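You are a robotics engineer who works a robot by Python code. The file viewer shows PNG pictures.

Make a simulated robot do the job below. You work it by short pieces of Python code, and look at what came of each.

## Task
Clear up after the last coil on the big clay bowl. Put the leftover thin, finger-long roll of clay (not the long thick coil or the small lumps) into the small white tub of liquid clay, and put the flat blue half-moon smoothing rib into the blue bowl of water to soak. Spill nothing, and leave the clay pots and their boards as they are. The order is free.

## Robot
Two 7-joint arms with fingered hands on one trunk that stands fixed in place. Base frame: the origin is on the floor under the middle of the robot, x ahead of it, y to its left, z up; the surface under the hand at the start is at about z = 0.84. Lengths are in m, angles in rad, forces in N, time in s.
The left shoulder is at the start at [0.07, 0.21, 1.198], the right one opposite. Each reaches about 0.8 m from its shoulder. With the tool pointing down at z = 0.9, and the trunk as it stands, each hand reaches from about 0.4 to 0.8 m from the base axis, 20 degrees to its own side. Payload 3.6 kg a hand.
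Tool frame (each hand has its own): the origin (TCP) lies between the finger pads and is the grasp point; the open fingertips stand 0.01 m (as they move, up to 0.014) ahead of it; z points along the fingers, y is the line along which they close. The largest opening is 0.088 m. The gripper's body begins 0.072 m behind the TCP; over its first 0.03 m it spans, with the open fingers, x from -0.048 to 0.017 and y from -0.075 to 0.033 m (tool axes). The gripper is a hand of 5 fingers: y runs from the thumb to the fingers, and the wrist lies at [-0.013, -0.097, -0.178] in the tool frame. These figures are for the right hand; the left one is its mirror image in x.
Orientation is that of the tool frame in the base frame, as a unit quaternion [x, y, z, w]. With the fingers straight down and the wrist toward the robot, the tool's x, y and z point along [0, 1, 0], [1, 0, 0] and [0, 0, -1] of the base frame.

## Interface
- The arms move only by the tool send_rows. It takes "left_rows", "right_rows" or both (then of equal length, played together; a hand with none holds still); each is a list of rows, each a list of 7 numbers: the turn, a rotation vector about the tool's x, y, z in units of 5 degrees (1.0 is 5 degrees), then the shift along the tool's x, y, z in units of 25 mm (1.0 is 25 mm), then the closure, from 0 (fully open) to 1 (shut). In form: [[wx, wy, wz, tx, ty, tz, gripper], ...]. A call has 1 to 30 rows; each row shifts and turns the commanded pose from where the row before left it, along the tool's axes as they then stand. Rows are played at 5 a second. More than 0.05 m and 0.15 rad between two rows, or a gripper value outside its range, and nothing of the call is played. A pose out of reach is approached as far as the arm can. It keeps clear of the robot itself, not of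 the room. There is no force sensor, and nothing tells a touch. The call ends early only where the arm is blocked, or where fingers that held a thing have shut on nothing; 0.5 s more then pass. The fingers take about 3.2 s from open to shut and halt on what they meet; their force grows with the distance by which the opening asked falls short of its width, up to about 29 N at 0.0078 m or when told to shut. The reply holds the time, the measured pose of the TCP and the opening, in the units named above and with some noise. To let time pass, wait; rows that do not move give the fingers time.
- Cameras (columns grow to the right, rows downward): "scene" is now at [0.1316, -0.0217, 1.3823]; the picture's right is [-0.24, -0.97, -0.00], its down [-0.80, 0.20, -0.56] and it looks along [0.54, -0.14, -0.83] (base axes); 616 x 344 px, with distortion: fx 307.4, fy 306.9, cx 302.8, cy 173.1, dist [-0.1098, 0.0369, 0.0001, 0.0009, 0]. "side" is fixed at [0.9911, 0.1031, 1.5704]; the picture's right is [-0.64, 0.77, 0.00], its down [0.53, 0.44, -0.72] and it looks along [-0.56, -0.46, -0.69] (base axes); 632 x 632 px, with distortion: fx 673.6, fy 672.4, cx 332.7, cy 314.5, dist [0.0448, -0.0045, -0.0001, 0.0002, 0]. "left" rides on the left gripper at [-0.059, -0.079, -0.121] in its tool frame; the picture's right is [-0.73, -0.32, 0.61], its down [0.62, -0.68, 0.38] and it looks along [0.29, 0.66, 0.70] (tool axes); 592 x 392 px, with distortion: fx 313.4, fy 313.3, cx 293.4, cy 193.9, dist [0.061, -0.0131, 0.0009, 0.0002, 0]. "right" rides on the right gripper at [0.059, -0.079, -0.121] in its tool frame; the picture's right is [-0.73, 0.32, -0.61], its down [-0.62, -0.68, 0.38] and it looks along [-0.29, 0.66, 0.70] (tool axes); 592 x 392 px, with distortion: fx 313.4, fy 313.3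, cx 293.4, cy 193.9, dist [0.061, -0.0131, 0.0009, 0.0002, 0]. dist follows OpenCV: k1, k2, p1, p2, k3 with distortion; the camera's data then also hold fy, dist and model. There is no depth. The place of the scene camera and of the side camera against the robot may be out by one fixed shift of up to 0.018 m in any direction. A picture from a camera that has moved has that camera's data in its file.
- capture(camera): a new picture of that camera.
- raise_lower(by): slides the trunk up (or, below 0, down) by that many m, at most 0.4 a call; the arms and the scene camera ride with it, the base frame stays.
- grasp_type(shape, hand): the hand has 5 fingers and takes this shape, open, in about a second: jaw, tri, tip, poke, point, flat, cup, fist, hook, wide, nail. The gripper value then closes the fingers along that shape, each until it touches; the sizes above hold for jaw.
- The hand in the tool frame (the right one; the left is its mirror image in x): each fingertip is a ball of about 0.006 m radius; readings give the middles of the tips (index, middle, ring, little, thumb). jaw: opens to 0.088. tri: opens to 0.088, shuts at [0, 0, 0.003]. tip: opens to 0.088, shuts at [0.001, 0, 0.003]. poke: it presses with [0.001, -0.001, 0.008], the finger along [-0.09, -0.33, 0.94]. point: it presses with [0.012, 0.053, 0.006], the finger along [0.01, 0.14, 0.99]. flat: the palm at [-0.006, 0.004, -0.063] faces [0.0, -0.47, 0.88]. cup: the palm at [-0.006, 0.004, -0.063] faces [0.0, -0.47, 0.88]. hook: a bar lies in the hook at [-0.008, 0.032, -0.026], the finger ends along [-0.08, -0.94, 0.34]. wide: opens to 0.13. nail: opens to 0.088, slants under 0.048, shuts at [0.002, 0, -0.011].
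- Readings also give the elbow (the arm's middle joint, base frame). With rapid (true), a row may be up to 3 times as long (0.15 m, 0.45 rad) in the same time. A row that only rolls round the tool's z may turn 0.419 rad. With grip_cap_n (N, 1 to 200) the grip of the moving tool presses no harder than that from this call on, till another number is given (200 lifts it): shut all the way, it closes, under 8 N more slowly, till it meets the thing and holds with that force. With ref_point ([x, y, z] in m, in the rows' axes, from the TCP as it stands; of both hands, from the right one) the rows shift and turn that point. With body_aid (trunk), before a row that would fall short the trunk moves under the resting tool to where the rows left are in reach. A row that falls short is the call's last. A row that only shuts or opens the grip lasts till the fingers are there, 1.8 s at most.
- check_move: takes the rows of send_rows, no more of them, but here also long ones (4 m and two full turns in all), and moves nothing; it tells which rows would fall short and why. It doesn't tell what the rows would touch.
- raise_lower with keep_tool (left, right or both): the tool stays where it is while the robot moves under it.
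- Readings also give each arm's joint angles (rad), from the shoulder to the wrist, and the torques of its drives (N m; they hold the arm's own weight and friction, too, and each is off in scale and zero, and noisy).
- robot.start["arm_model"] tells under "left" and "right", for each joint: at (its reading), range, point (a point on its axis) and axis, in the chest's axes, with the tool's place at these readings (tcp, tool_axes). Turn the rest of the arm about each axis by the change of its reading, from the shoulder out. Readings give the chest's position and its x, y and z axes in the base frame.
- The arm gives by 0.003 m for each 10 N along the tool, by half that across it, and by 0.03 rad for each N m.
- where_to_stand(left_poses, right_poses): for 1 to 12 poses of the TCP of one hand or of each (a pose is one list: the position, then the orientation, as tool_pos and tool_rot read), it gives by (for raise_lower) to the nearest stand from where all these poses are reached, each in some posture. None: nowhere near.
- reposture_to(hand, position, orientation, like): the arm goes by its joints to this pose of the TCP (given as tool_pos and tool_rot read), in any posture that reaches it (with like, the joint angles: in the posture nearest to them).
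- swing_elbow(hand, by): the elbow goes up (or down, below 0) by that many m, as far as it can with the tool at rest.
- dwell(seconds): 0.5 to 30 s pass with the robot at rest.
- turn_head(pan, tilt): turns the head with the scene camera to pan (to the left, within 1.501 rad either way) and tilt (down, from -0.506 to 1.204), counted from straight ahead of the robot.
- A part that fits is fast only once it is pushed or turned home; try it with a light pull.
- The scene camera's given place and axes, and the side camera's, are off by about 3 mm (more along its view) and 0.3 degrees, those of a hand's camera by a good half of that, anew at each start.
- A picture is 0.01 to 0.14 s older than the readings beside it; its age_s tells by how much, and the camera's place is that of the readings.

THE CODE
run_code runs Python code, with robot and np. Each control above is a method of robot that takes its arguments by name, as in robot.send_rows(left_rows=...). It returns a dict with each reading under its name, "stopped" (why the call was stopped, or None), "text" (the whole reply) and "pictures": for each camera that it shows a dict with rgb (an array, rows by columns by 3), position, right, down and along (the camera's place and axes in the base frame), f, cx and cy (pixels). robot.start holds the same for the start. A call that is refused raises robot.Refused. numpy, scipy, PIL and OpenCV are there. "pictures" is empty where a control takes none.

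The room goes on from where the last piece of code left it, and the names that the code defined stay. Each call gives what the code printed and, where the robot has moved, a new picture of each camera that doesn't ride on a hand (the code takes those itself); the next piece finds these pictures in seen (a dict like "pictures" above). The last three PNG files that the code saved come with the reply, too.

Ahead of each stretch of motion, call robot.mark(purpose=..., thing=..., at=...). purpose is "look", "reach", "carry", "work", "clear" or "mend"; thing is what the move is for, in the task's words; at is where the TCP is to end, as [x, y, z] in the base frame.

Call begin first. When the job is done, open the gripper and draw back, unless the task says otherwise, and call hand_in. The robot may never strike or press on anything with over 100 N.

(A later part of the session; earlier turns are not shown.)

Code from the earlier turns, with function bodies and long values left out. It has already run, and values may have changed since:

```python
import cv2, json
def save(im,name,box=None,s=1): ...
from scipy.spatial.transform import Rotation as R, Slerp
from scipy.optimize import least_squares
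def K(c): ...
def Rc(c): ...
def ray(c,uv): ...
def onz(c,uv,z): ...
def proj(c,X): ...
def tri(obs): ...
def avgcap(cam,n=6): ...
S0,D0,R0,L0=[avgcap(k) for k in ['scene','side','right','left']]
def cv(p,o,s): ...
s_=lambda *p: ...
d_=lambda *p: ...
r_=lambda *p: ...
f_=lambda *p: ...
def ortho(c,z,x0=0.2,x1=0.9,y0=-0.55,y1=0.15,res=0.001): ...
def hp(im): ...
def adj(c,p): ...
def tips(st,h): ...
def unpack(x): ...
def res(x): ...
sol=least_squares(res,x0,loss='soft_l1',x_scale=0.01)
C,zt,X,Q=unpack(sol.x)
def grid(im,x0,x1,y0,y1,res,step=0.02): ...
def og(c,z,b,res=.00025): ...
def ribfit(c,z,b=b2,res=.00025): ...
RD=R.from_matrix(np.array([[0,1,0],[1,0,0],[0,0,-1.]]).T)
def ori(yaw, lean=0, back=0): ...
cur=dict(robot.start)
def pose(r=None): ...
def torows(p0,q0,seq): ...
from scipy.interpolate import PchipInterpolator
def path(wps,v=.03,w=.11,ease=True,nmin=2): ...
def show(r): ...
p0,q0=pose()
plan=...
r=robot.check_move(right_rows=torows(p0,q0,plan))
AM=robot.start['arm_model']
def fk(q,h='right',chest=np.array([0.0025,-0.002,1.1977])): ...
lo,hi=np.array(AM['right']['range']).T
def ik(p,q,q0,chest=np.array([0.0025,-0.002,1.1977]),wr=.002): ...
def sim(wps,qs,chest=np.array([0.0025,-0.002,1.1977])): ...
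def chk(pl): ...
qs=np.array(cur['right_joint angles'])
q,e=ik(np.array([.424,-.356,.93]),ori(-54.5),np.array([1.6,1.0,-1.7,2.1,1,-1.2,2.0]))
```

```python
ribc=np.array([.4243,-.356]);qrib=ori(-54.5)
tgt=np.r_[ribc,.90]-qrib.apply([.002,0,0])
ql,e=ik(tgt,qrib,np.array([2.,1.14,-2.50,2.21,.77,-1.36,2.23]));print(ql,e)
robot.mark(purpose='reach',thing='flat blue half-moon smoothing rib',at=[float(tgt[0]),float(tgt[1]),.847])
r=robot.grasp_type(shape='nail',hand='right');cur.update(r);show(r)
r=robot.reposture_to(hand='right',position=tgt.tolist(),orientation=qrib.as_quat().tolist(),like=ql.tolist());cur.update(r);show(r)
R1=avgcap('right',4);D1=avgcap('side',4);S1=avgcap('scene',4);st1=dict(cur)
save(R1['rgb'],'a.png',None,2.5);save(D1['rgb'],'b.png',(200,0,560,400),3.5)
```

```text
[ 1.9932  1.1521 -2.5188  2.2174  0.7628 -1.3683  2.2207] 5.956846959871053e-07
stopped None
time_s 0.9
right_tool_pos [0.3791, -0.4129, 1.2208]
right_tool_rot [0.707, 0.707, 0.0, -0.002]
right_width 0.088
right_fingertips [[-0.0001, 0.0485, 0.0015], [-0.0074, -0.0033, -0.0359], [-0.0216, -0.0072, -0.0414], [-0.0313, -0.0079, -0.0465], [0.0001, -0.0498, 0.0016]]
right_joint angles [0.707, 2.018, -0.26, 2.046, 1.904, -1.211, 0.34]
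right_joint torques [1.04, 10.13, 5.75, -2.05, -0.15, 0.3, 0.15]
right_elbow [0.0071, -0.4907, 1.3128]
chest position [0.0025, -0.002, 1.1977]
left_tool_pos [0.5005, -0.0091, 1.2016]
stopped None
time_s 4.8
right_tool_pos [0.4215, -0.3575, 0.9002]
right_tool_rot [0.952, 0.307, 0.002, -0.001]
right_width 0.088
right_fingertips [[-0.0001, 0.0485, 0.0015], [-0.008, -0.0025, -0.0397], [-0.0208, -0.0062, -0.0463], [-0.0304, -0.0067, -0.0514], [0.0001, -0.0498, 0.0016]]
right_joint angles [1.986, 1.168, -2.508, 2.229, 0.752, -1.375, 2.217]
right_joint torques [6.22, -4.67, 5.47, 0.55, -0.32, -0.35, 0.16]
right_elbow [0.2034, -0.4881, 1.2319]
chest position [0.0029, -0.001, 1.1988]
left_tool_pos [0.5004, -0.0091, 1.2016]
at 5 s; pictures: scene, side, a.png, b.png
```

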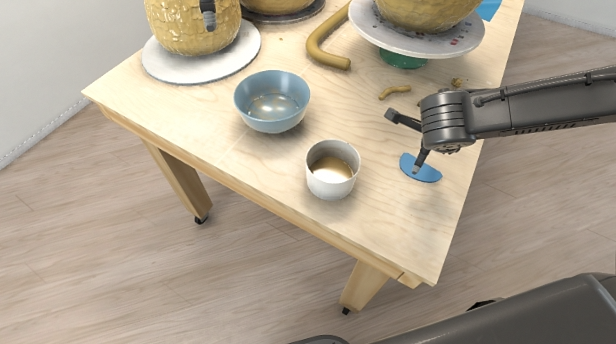

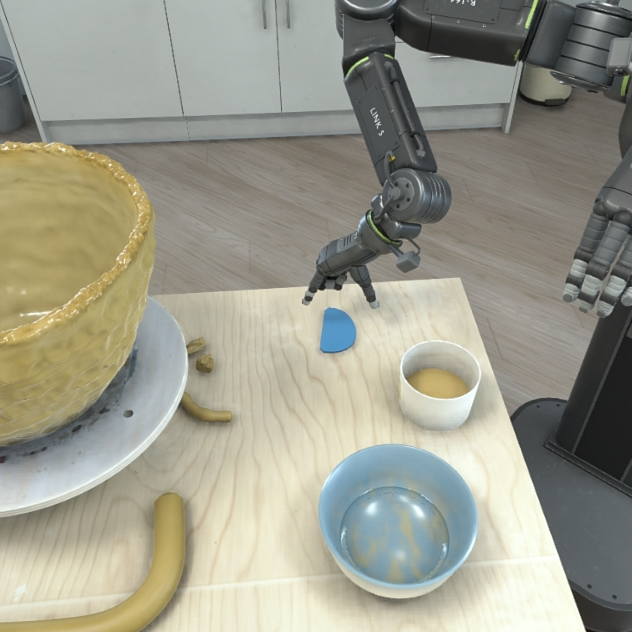

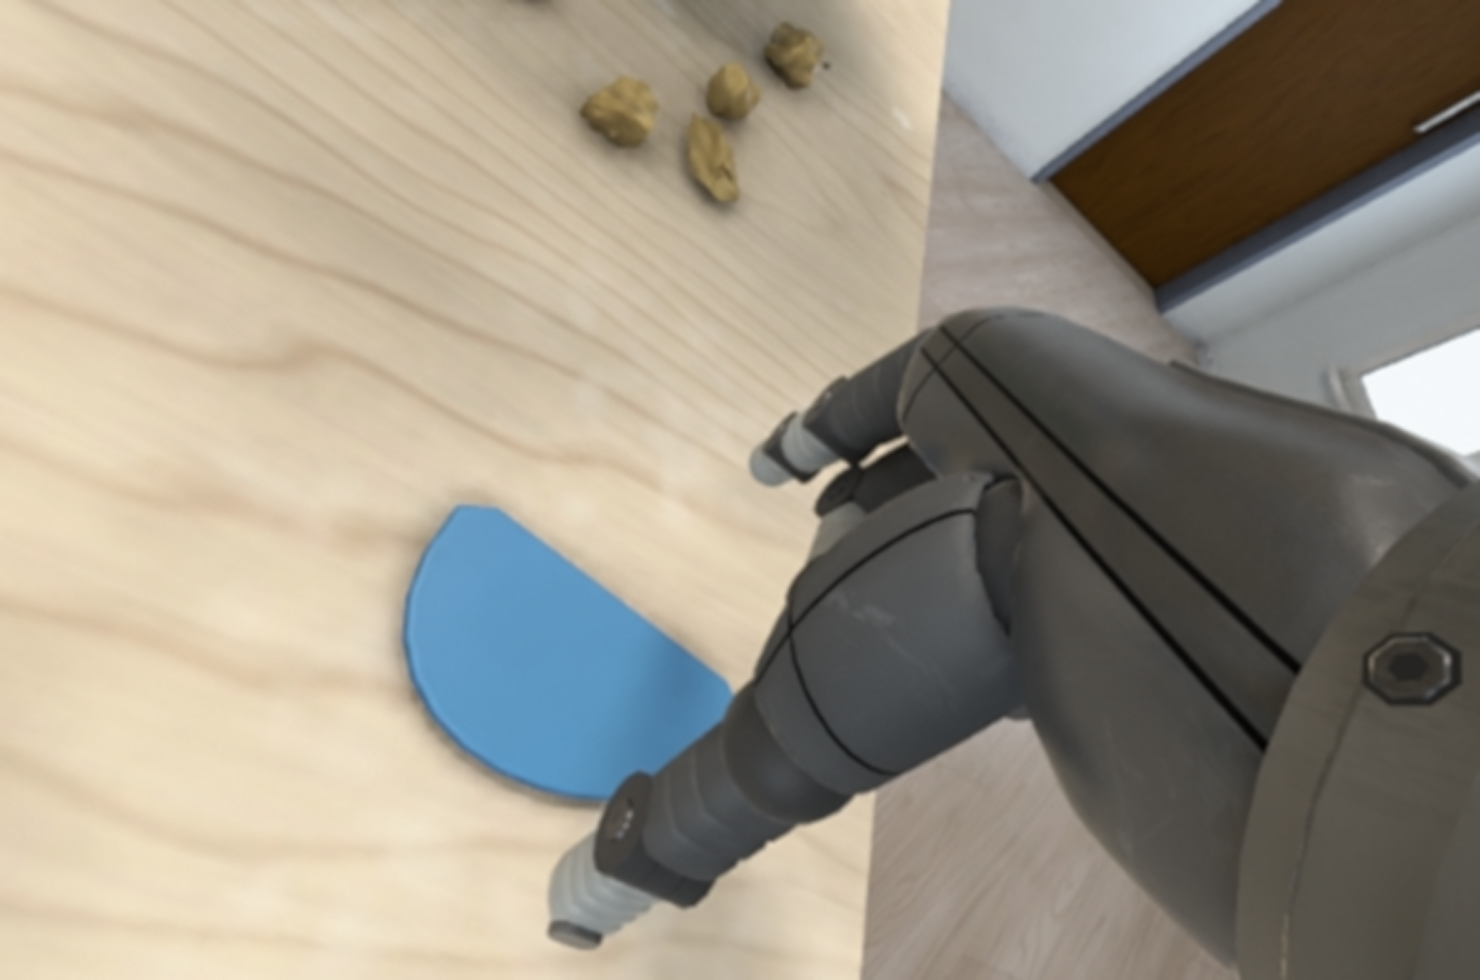

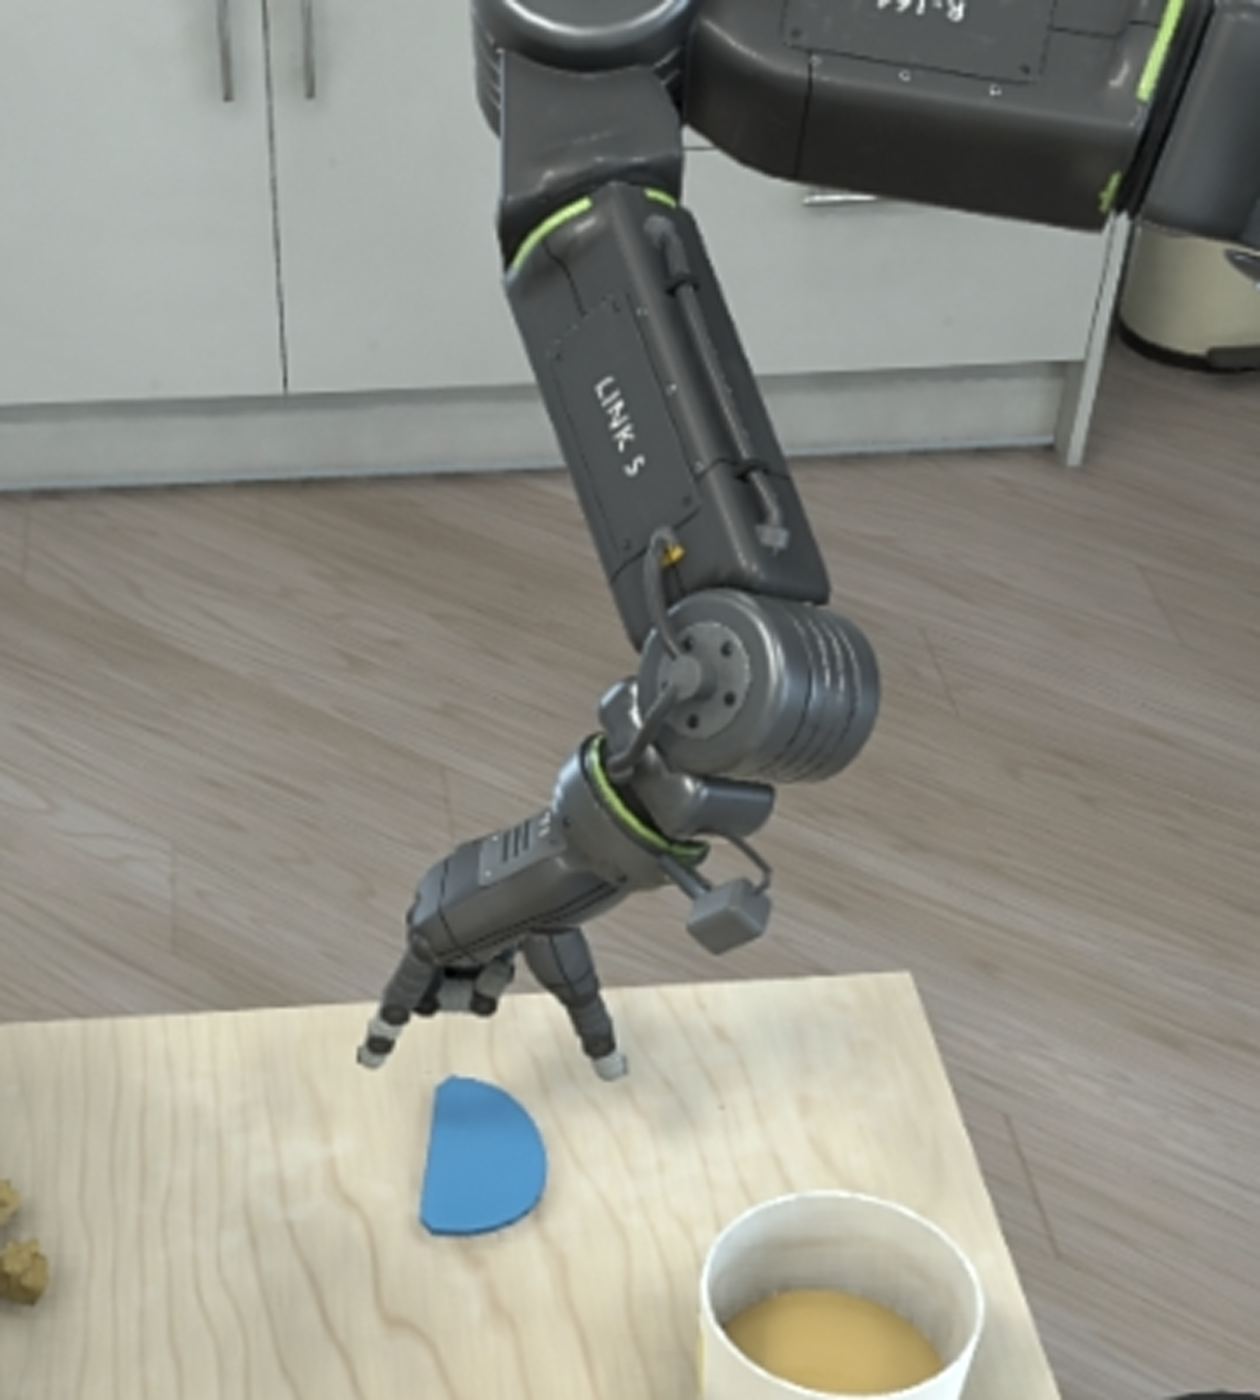

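```python
b3=(.37,.63,-.48,-.24)
save(np.vstack([np.hstack([og(R1,.842,b3,.0004),og(C['R'],.842,b3,.0004)]),np.hstack([og(C['D'],.842,b3,.0004),og(C['S'],.842,b3,.0004)])]),'a.png')
def overlay(c,T,box,s,rad=.006):
    im=cv2.resize(c['rgb'][box[1]:box[3],box[0]:box[2]],None,fx=s,fy=s,interpolation=cv2.INTER_CUBIC)
    for t,uv in zip(T,proj(c,T)):
        rr=rad*c['f']/((t-c['position'])@c['along'])*s
        cv2.circle(im,tuple(((uv-box[:2]+.5)*s).astype(int).tolist()),int(rr),(255,0,0),1)
    return im
pD=sol.x[6:12];pS=sol.x[:6]
save(overlay(adj(D1,pD),tips(st1,'right'),(290,260,400,360),10),'b.png')
save(overlay(R1,tips(st1,'right'),(150,150,350,392),5),'c.png')
for z in (.842,.845,.848): print(z,onz(R1,[f_(498,508),f_(727,682)],z),onz(R0,[r_(362,578),r_(347,868)],z))
```

```text
0.842 [[ 0.4742 -0.3565  0.842 ]
 [ 0.4083 -0.4033  0.842 ]] [[ 0.4737 -0.3526  0.842 ]
 [ 0.4089 -0.3992  0.842 ]]
0.845 [[ 0.4733 -0.3548  0.845 ]
 [ 0.4086 -0.4009  0.845 ]] [[ 0.4727 -0.3526  0.845 ]
 [ 0.4083 -0.399   0.845 ]]
0.848 [[ 0.4725 -0.3532  0.848 ]
 [ 0.4088 -0.3985  0.848 ]] [[ 0.4717 -0.3526  0.848 ]
 [ 0.4076 -0.3987  0.848 ]]
at 5 s; pictures: a.png, b.png, c.png
```

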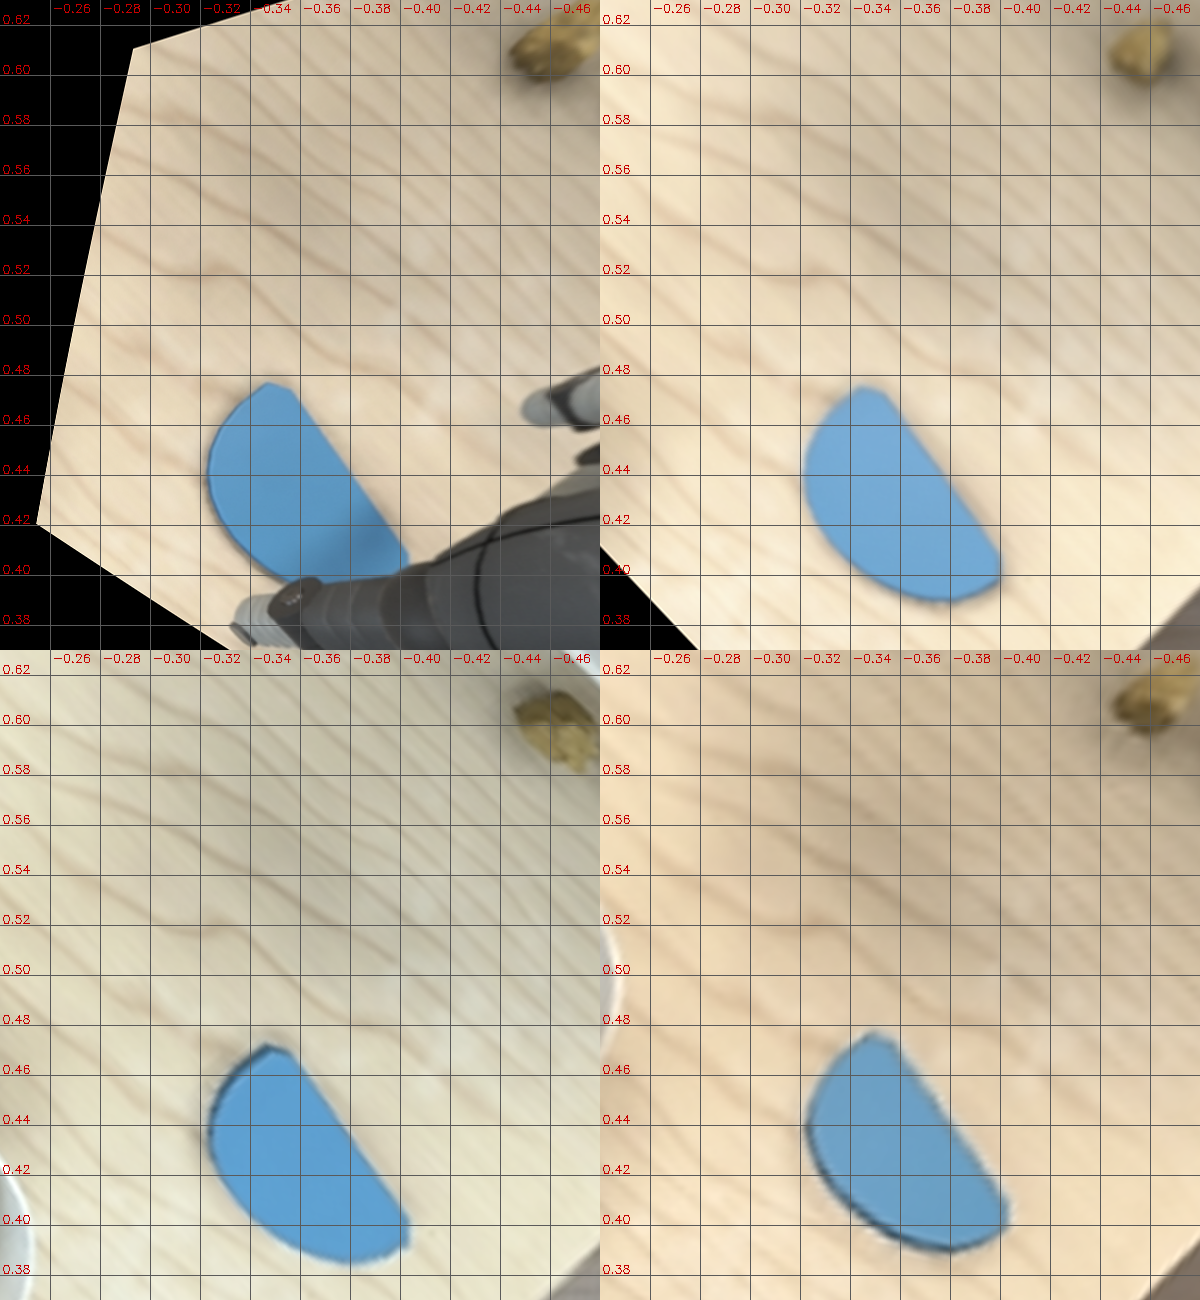

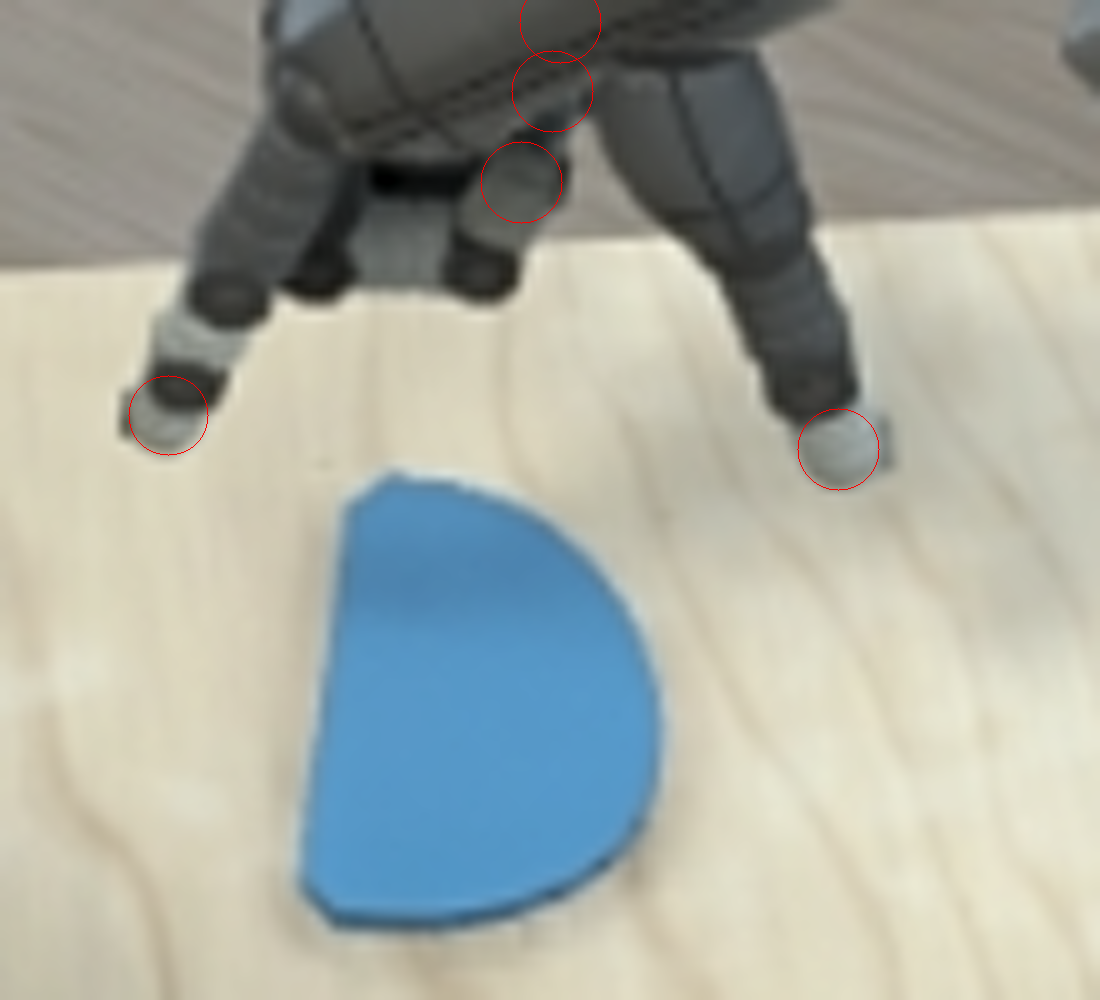

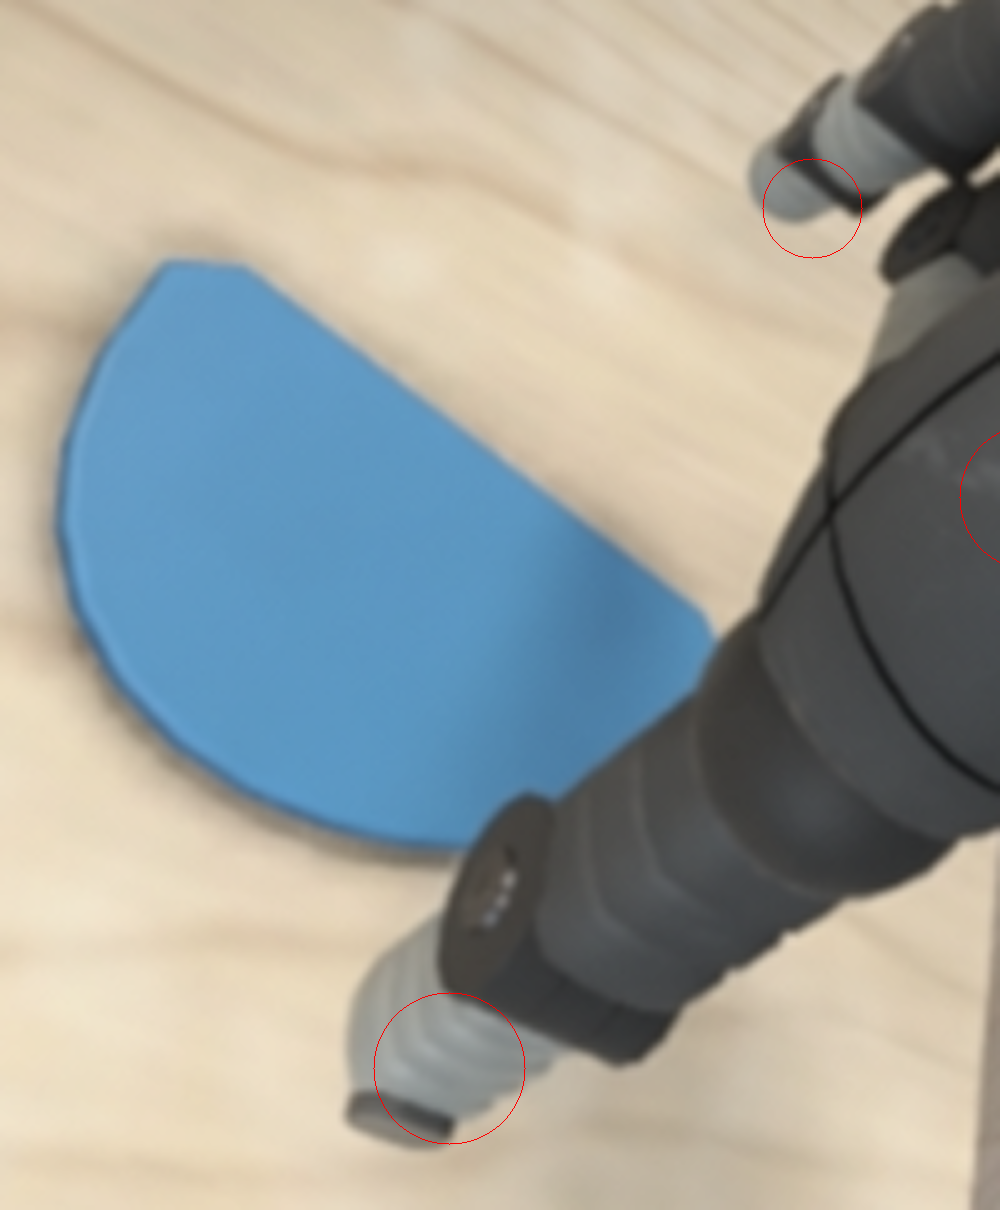

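```python
G=[0.]
def go(wps,cap=None,dry=False,**kw):
    p0,q0=pose()
    rows=torows(p0,q0,path([(p0,q0,G[0])]+wps,**kw))
    A=np.array(rows);print(len(rows),'rows, max',np.linalg.norm(A[:,3:6],axis=1).max()*.025,np.linalg.norm(A[:,:3],axis=1).max()*np.radians(5))
    if dry: print(robot.check_move(right_rows=rows)['text']);return
    r=robot.send_rows(right_rows=rows,**({'grip_cap_n':cap} if cap else {}));cur.update(r);G[0]=rows[-1][6];show(r);print('tips',tips(cur,'right')[[0,4]]);return r
def grip(g,cap=None,n=1):
    r=robot.send_rows(right_rows=[[0,0,0,0,0,0,g]]*n,**({'grip_cap_n':cap} if cap else {}));cur.update(r);G[0]=g;show(r);print('tips',tips(cur,'right')[[0,4]]);return r
go([([.4240,-.3563,.856],qrib,.29)],v=.012)
R2=avgcap('right',3);D2=avgcap('side',3);st2=dict(cur)
save(overlay(adj(D2,pD),tips(cur,'right')[[0,4]],(290,270,400,370),10),'b.png')
save(R2['rgb'],'a.png',None,2.5)
```

```text
7 rows, max 0.008857381102786605 0.0012417649374081385
stopped None
time_s 6.8
right_tool_pos [0.4251, -0.3553, 0.8558]
right_tool_rot [0.954, 0.3, -0.003, 0.0]
right_width 0.0
right_fingertips [[0.0019, 0.009, -0.0019], [-0.0077, -0.0035, -0.0438], [-0.0206, -0.0055, -0.0492], [-0.0303, -0.007, -0.0544], [0.0013, -0.0104, -0.0038]]
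right_joint angles [1.796, 1.105, -2.449, 2.145, 0.675, -1.34, 2.302]
right_joint torques [6.68, -2.62, 4.87, 0.63, -0.37, -0.36, 0.17]
right_elbow [0.2265, -0.4748, 1.2088]
chest position [0.0035, -0.0008, 1.1968]
left_tool_pos [0.5004, -0.0091, 1.2016]
tips [[ 0.4318 -0.3616  0.8577]
 [ 0.4202 -0.346   0.8596]]
at 7 s; pictures: scene, side, b.png, a.png
```

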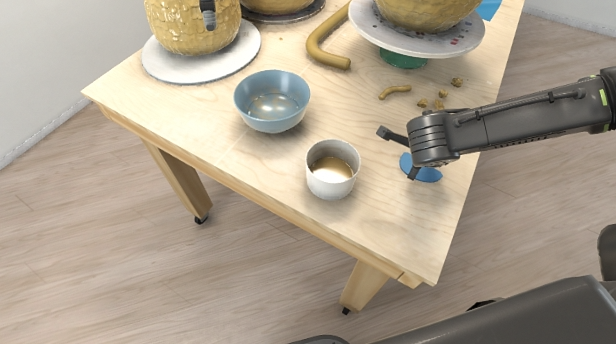

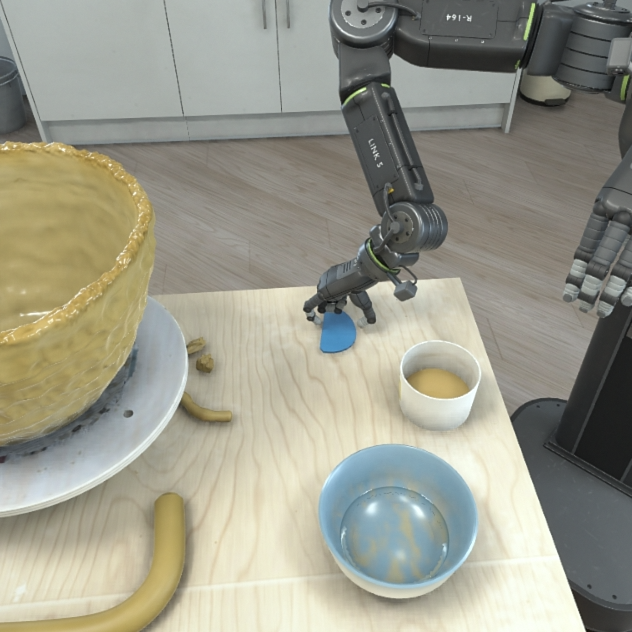

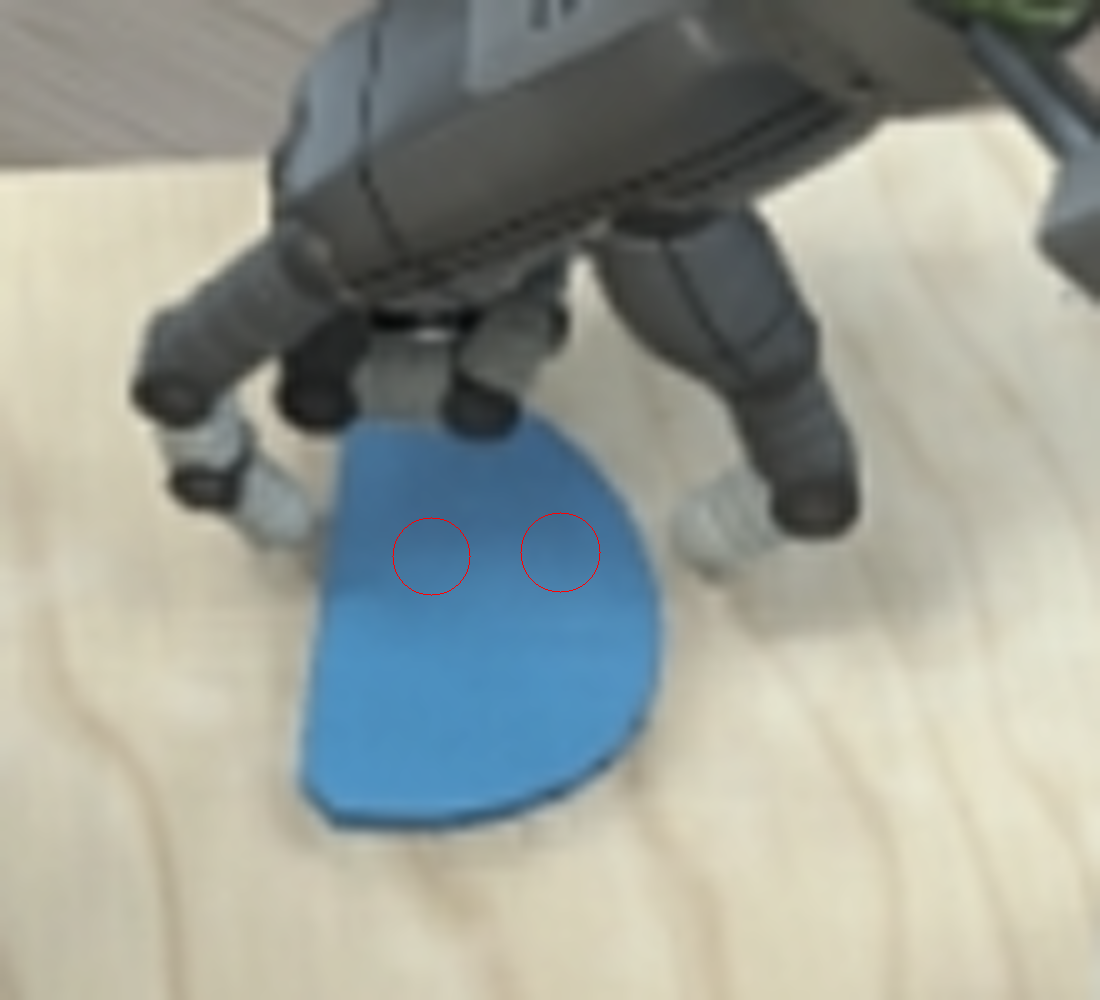

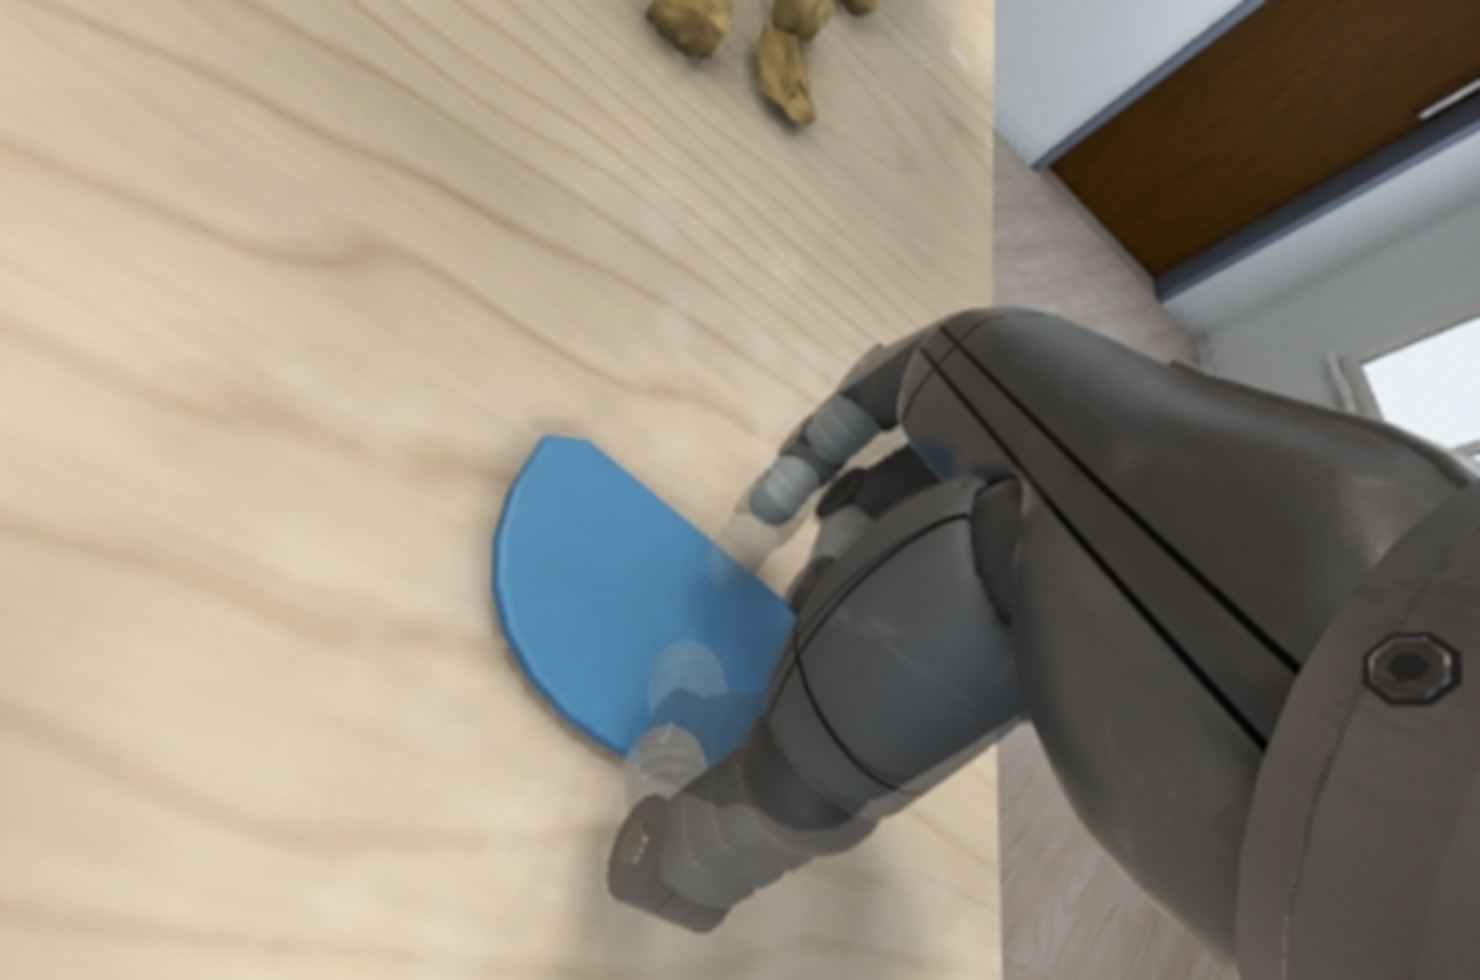

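```python
r=robot.capture(camera='right');print({k:v for k,v in r.items() if k!='pictures'})
def nowtips():
    r=robot.check_move(right_rows=[[0,0,0,0,0,0,G[0]]]);return np.array(r['right fingertips at the last pose, as now bent (base frame)'])
for i in range(3):
    T=nowtips();print(T[[0,4]],np.linalg.norm(T[0]-T[4]))
R2=avgcap('right',3);D2=avgcap('side',3)
save(overlay(adj(D2,pD),T[[0,4]],(290,270,400,370),10),'b.png')
save(overlay(R2,T[[0,4]],(170,140,390,392),4),'a.png')
```

```text
{'stopped': None, 'text': 'taken', 'taken': ''}
[[ 0.446 -0.386  0.859]
 [ 0.404 -0.327  0.86 ]] 0.07242927584892726
[[ 0.446 -0.386  0.859]
 [ 0.404 -0.327  0.86 ]] 0.07242927584892726
[[ 0.446 -0.386  0.859]
 [ 0.404 -0.327  0.86 ]] 0.07242927584892726
at 7 s; pictures: scene, side, b.png, a.png
```

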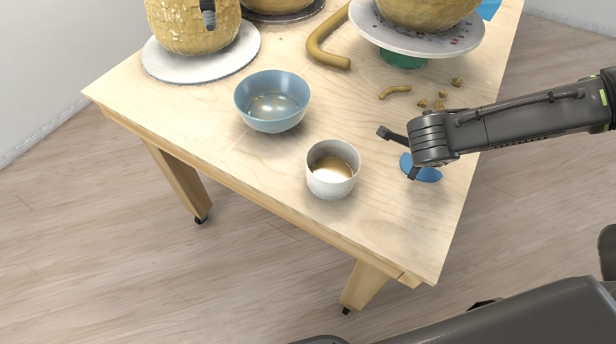

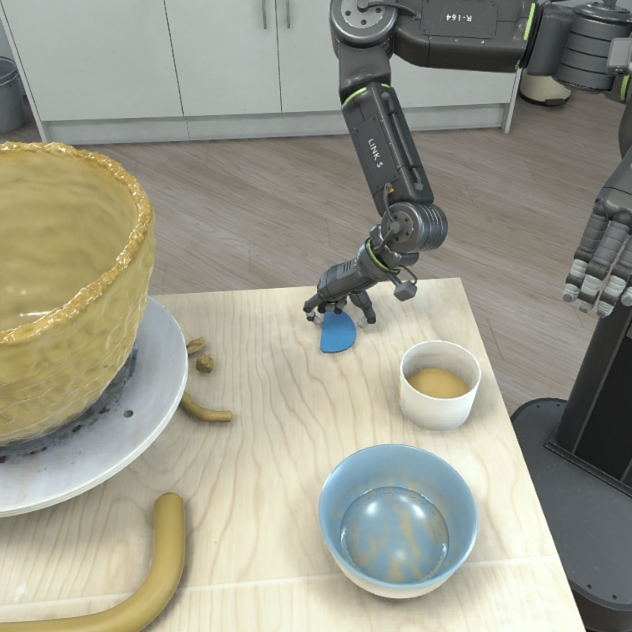

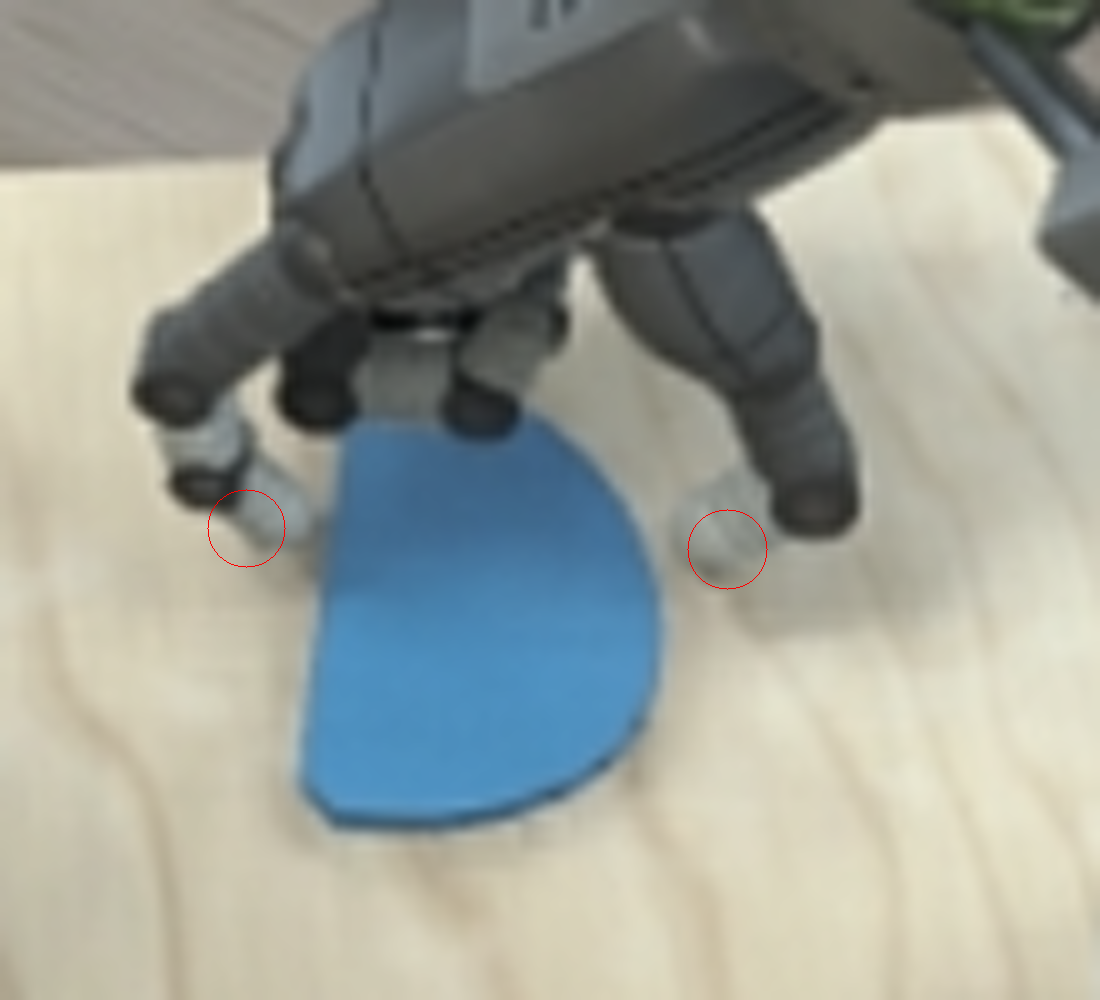

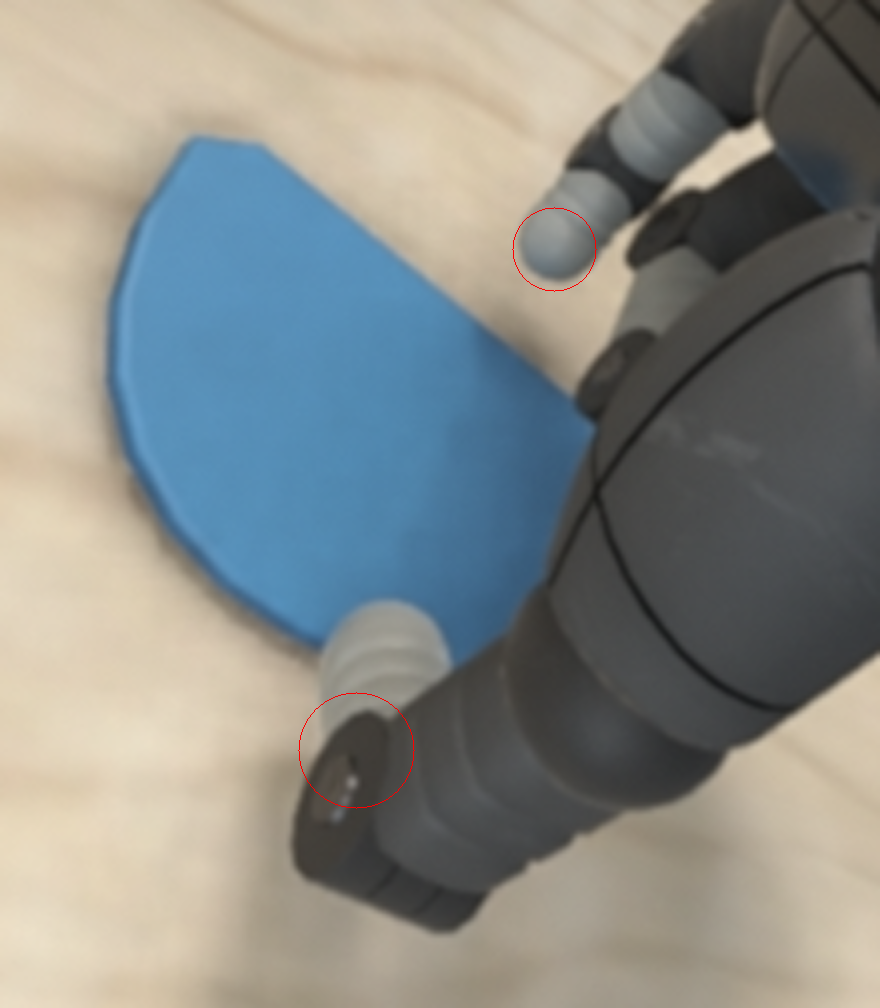

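```python
Dc=adj(D2,pD)
p,q=pose()
for nm,a,b_ in [('index',(556,243),(283,517)),('thumb',(386,655),(710,528)),('ribA',(263,147),(301,788))]:
    Xx,e=tri([(R2,cv(a,(170,140),4)),(Dc,cv(b_,(290,270),10))]);print(nm,Xx,e,q.inv().apply(Xx-p))
print(q.inv().apply(onz(Dc,[cv((316,520),(290,270),10),cv((671,530),(290,270),10)],.860)-p))
rf=ribfit(Dc,.845);print(rf,q.inv().apply(np.r_[rf['mid'],.845]-p))
W=onz(R2,[cv(a,(170,140),4) for a in [(263,147),(570,400),(195,138),(118,370),(230,580),(320,640)]],.847);print(q.inv().apply(W-p))
S2=avgcap('scene',3)
save(S2['rgb'],'a.png',(380,130,460,200),10)
```

```text
index [ 0.4458 -0.3787  0.866 ] [0.0003, 0.0003] [ 0.0035  0.031  -0.0103]
thumb [ 0.4127 -0.3246  0.8734] [0.0009, 0.0009] [ 0.0073 -0.0323 -0.0176]
ribA [ 0.4728 -0.3533  0.8475] [0.0014, 0.0014] [0.0403 0.0257 0.008 ]
[[-0.002   0.0266 -0.0042]
 [-0.0045 -0.0267 -0.0041]]
{'cen': array([ 0.4284, -0.3559]), 'mid': array([ 0.4262, -0.3543]), 'ang': np.float64(-55.25), 'w': np.float64(0.05289535085536978), 'l': np.float64(0.09013778734108914)} [ 0.0015 -0.0001  0.0108]
[[ 0.0393  0.0276  0.0085]
 [-0.0184  0.0278  0.0089]
 [ 0.047   0.0217  0.0085]
 [ 0.0383 -0.0105  0.0086]
 [ 0.0149 -0.0229  0.0088]
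 [ 0.0019 -0.0226  0.0088]]
at 7 s; pictures: a.png
```

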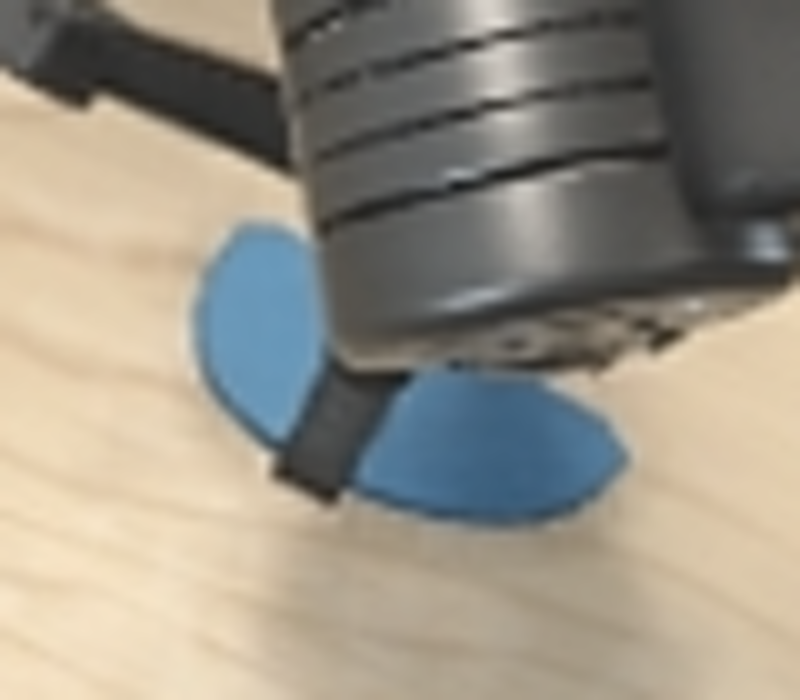

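```python
def rowsend(rows,cap=None):
    r=robot.send_rows(right_rows=rows,**({'grip_cap_n':cap} if cap else {}));cur.update(r);G[0]=rows[-1][6];show(r);print('tips',tips(cur,'right')[[0,4]]);return r
rowsend([[0,0,0,0,0,d/.025,.29] for d in (.0045,.004,.0025)])
def looks(boxd=(290,270,400,370),s=10):
    global Rn,Dn
    T=nowtips()
    Dn=adj(avgcap('side',3),pD);Rn=avgcap('right',3);T=nowtips();print('settled tips',T[[0,4]],np.linalg.norm(T[0]-T[4]))
    save(Dn['rgb'],'b.png',boxd,s);save(Rn['rgb'],'a.png',None,2.5)
looks()
```

```text
stopped None
time_s 8.4
right_tool_pos [0.4252, -0.3551, 0.8454]
right_tool_rot [0.953, 0.302, -0.003, 0.001]
right_width 0.0618
right_fingertips [[0.0, 0.0369, -0.0032], [-0.0083, -0.0027, -0.0391], [-0.0205, -0.0057, -0.047], [-0.031, -0.0068, -0.0519], [-0.0001, -0.0382, -0.0029]]
right_joint angles [1.721, 1.108, -2.393, 2.122, 0.649, -1.342, 2.299]
right_joint torques [6.77, -0.78, 4.94, 0.6, -0.45, -0.33, 0.1]
right_elbow [0.2267, -0.4772, 1.2001]
chest position [0.0035, -0.001, 1.1968]
left_tool_pos [0.5004, -0.0093, 1.2015]
tips [[ 0.4465 -0.3853  0.8486]
 [ 0.4031 -0.3239  0.8483]]
settled tips [[ 0.446 -0.386  0.848]
 [ 0.403 -0.325  0.848]] 0.07463243262818116
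at 8 s; pictures: scene, side, b.png, a.png
```

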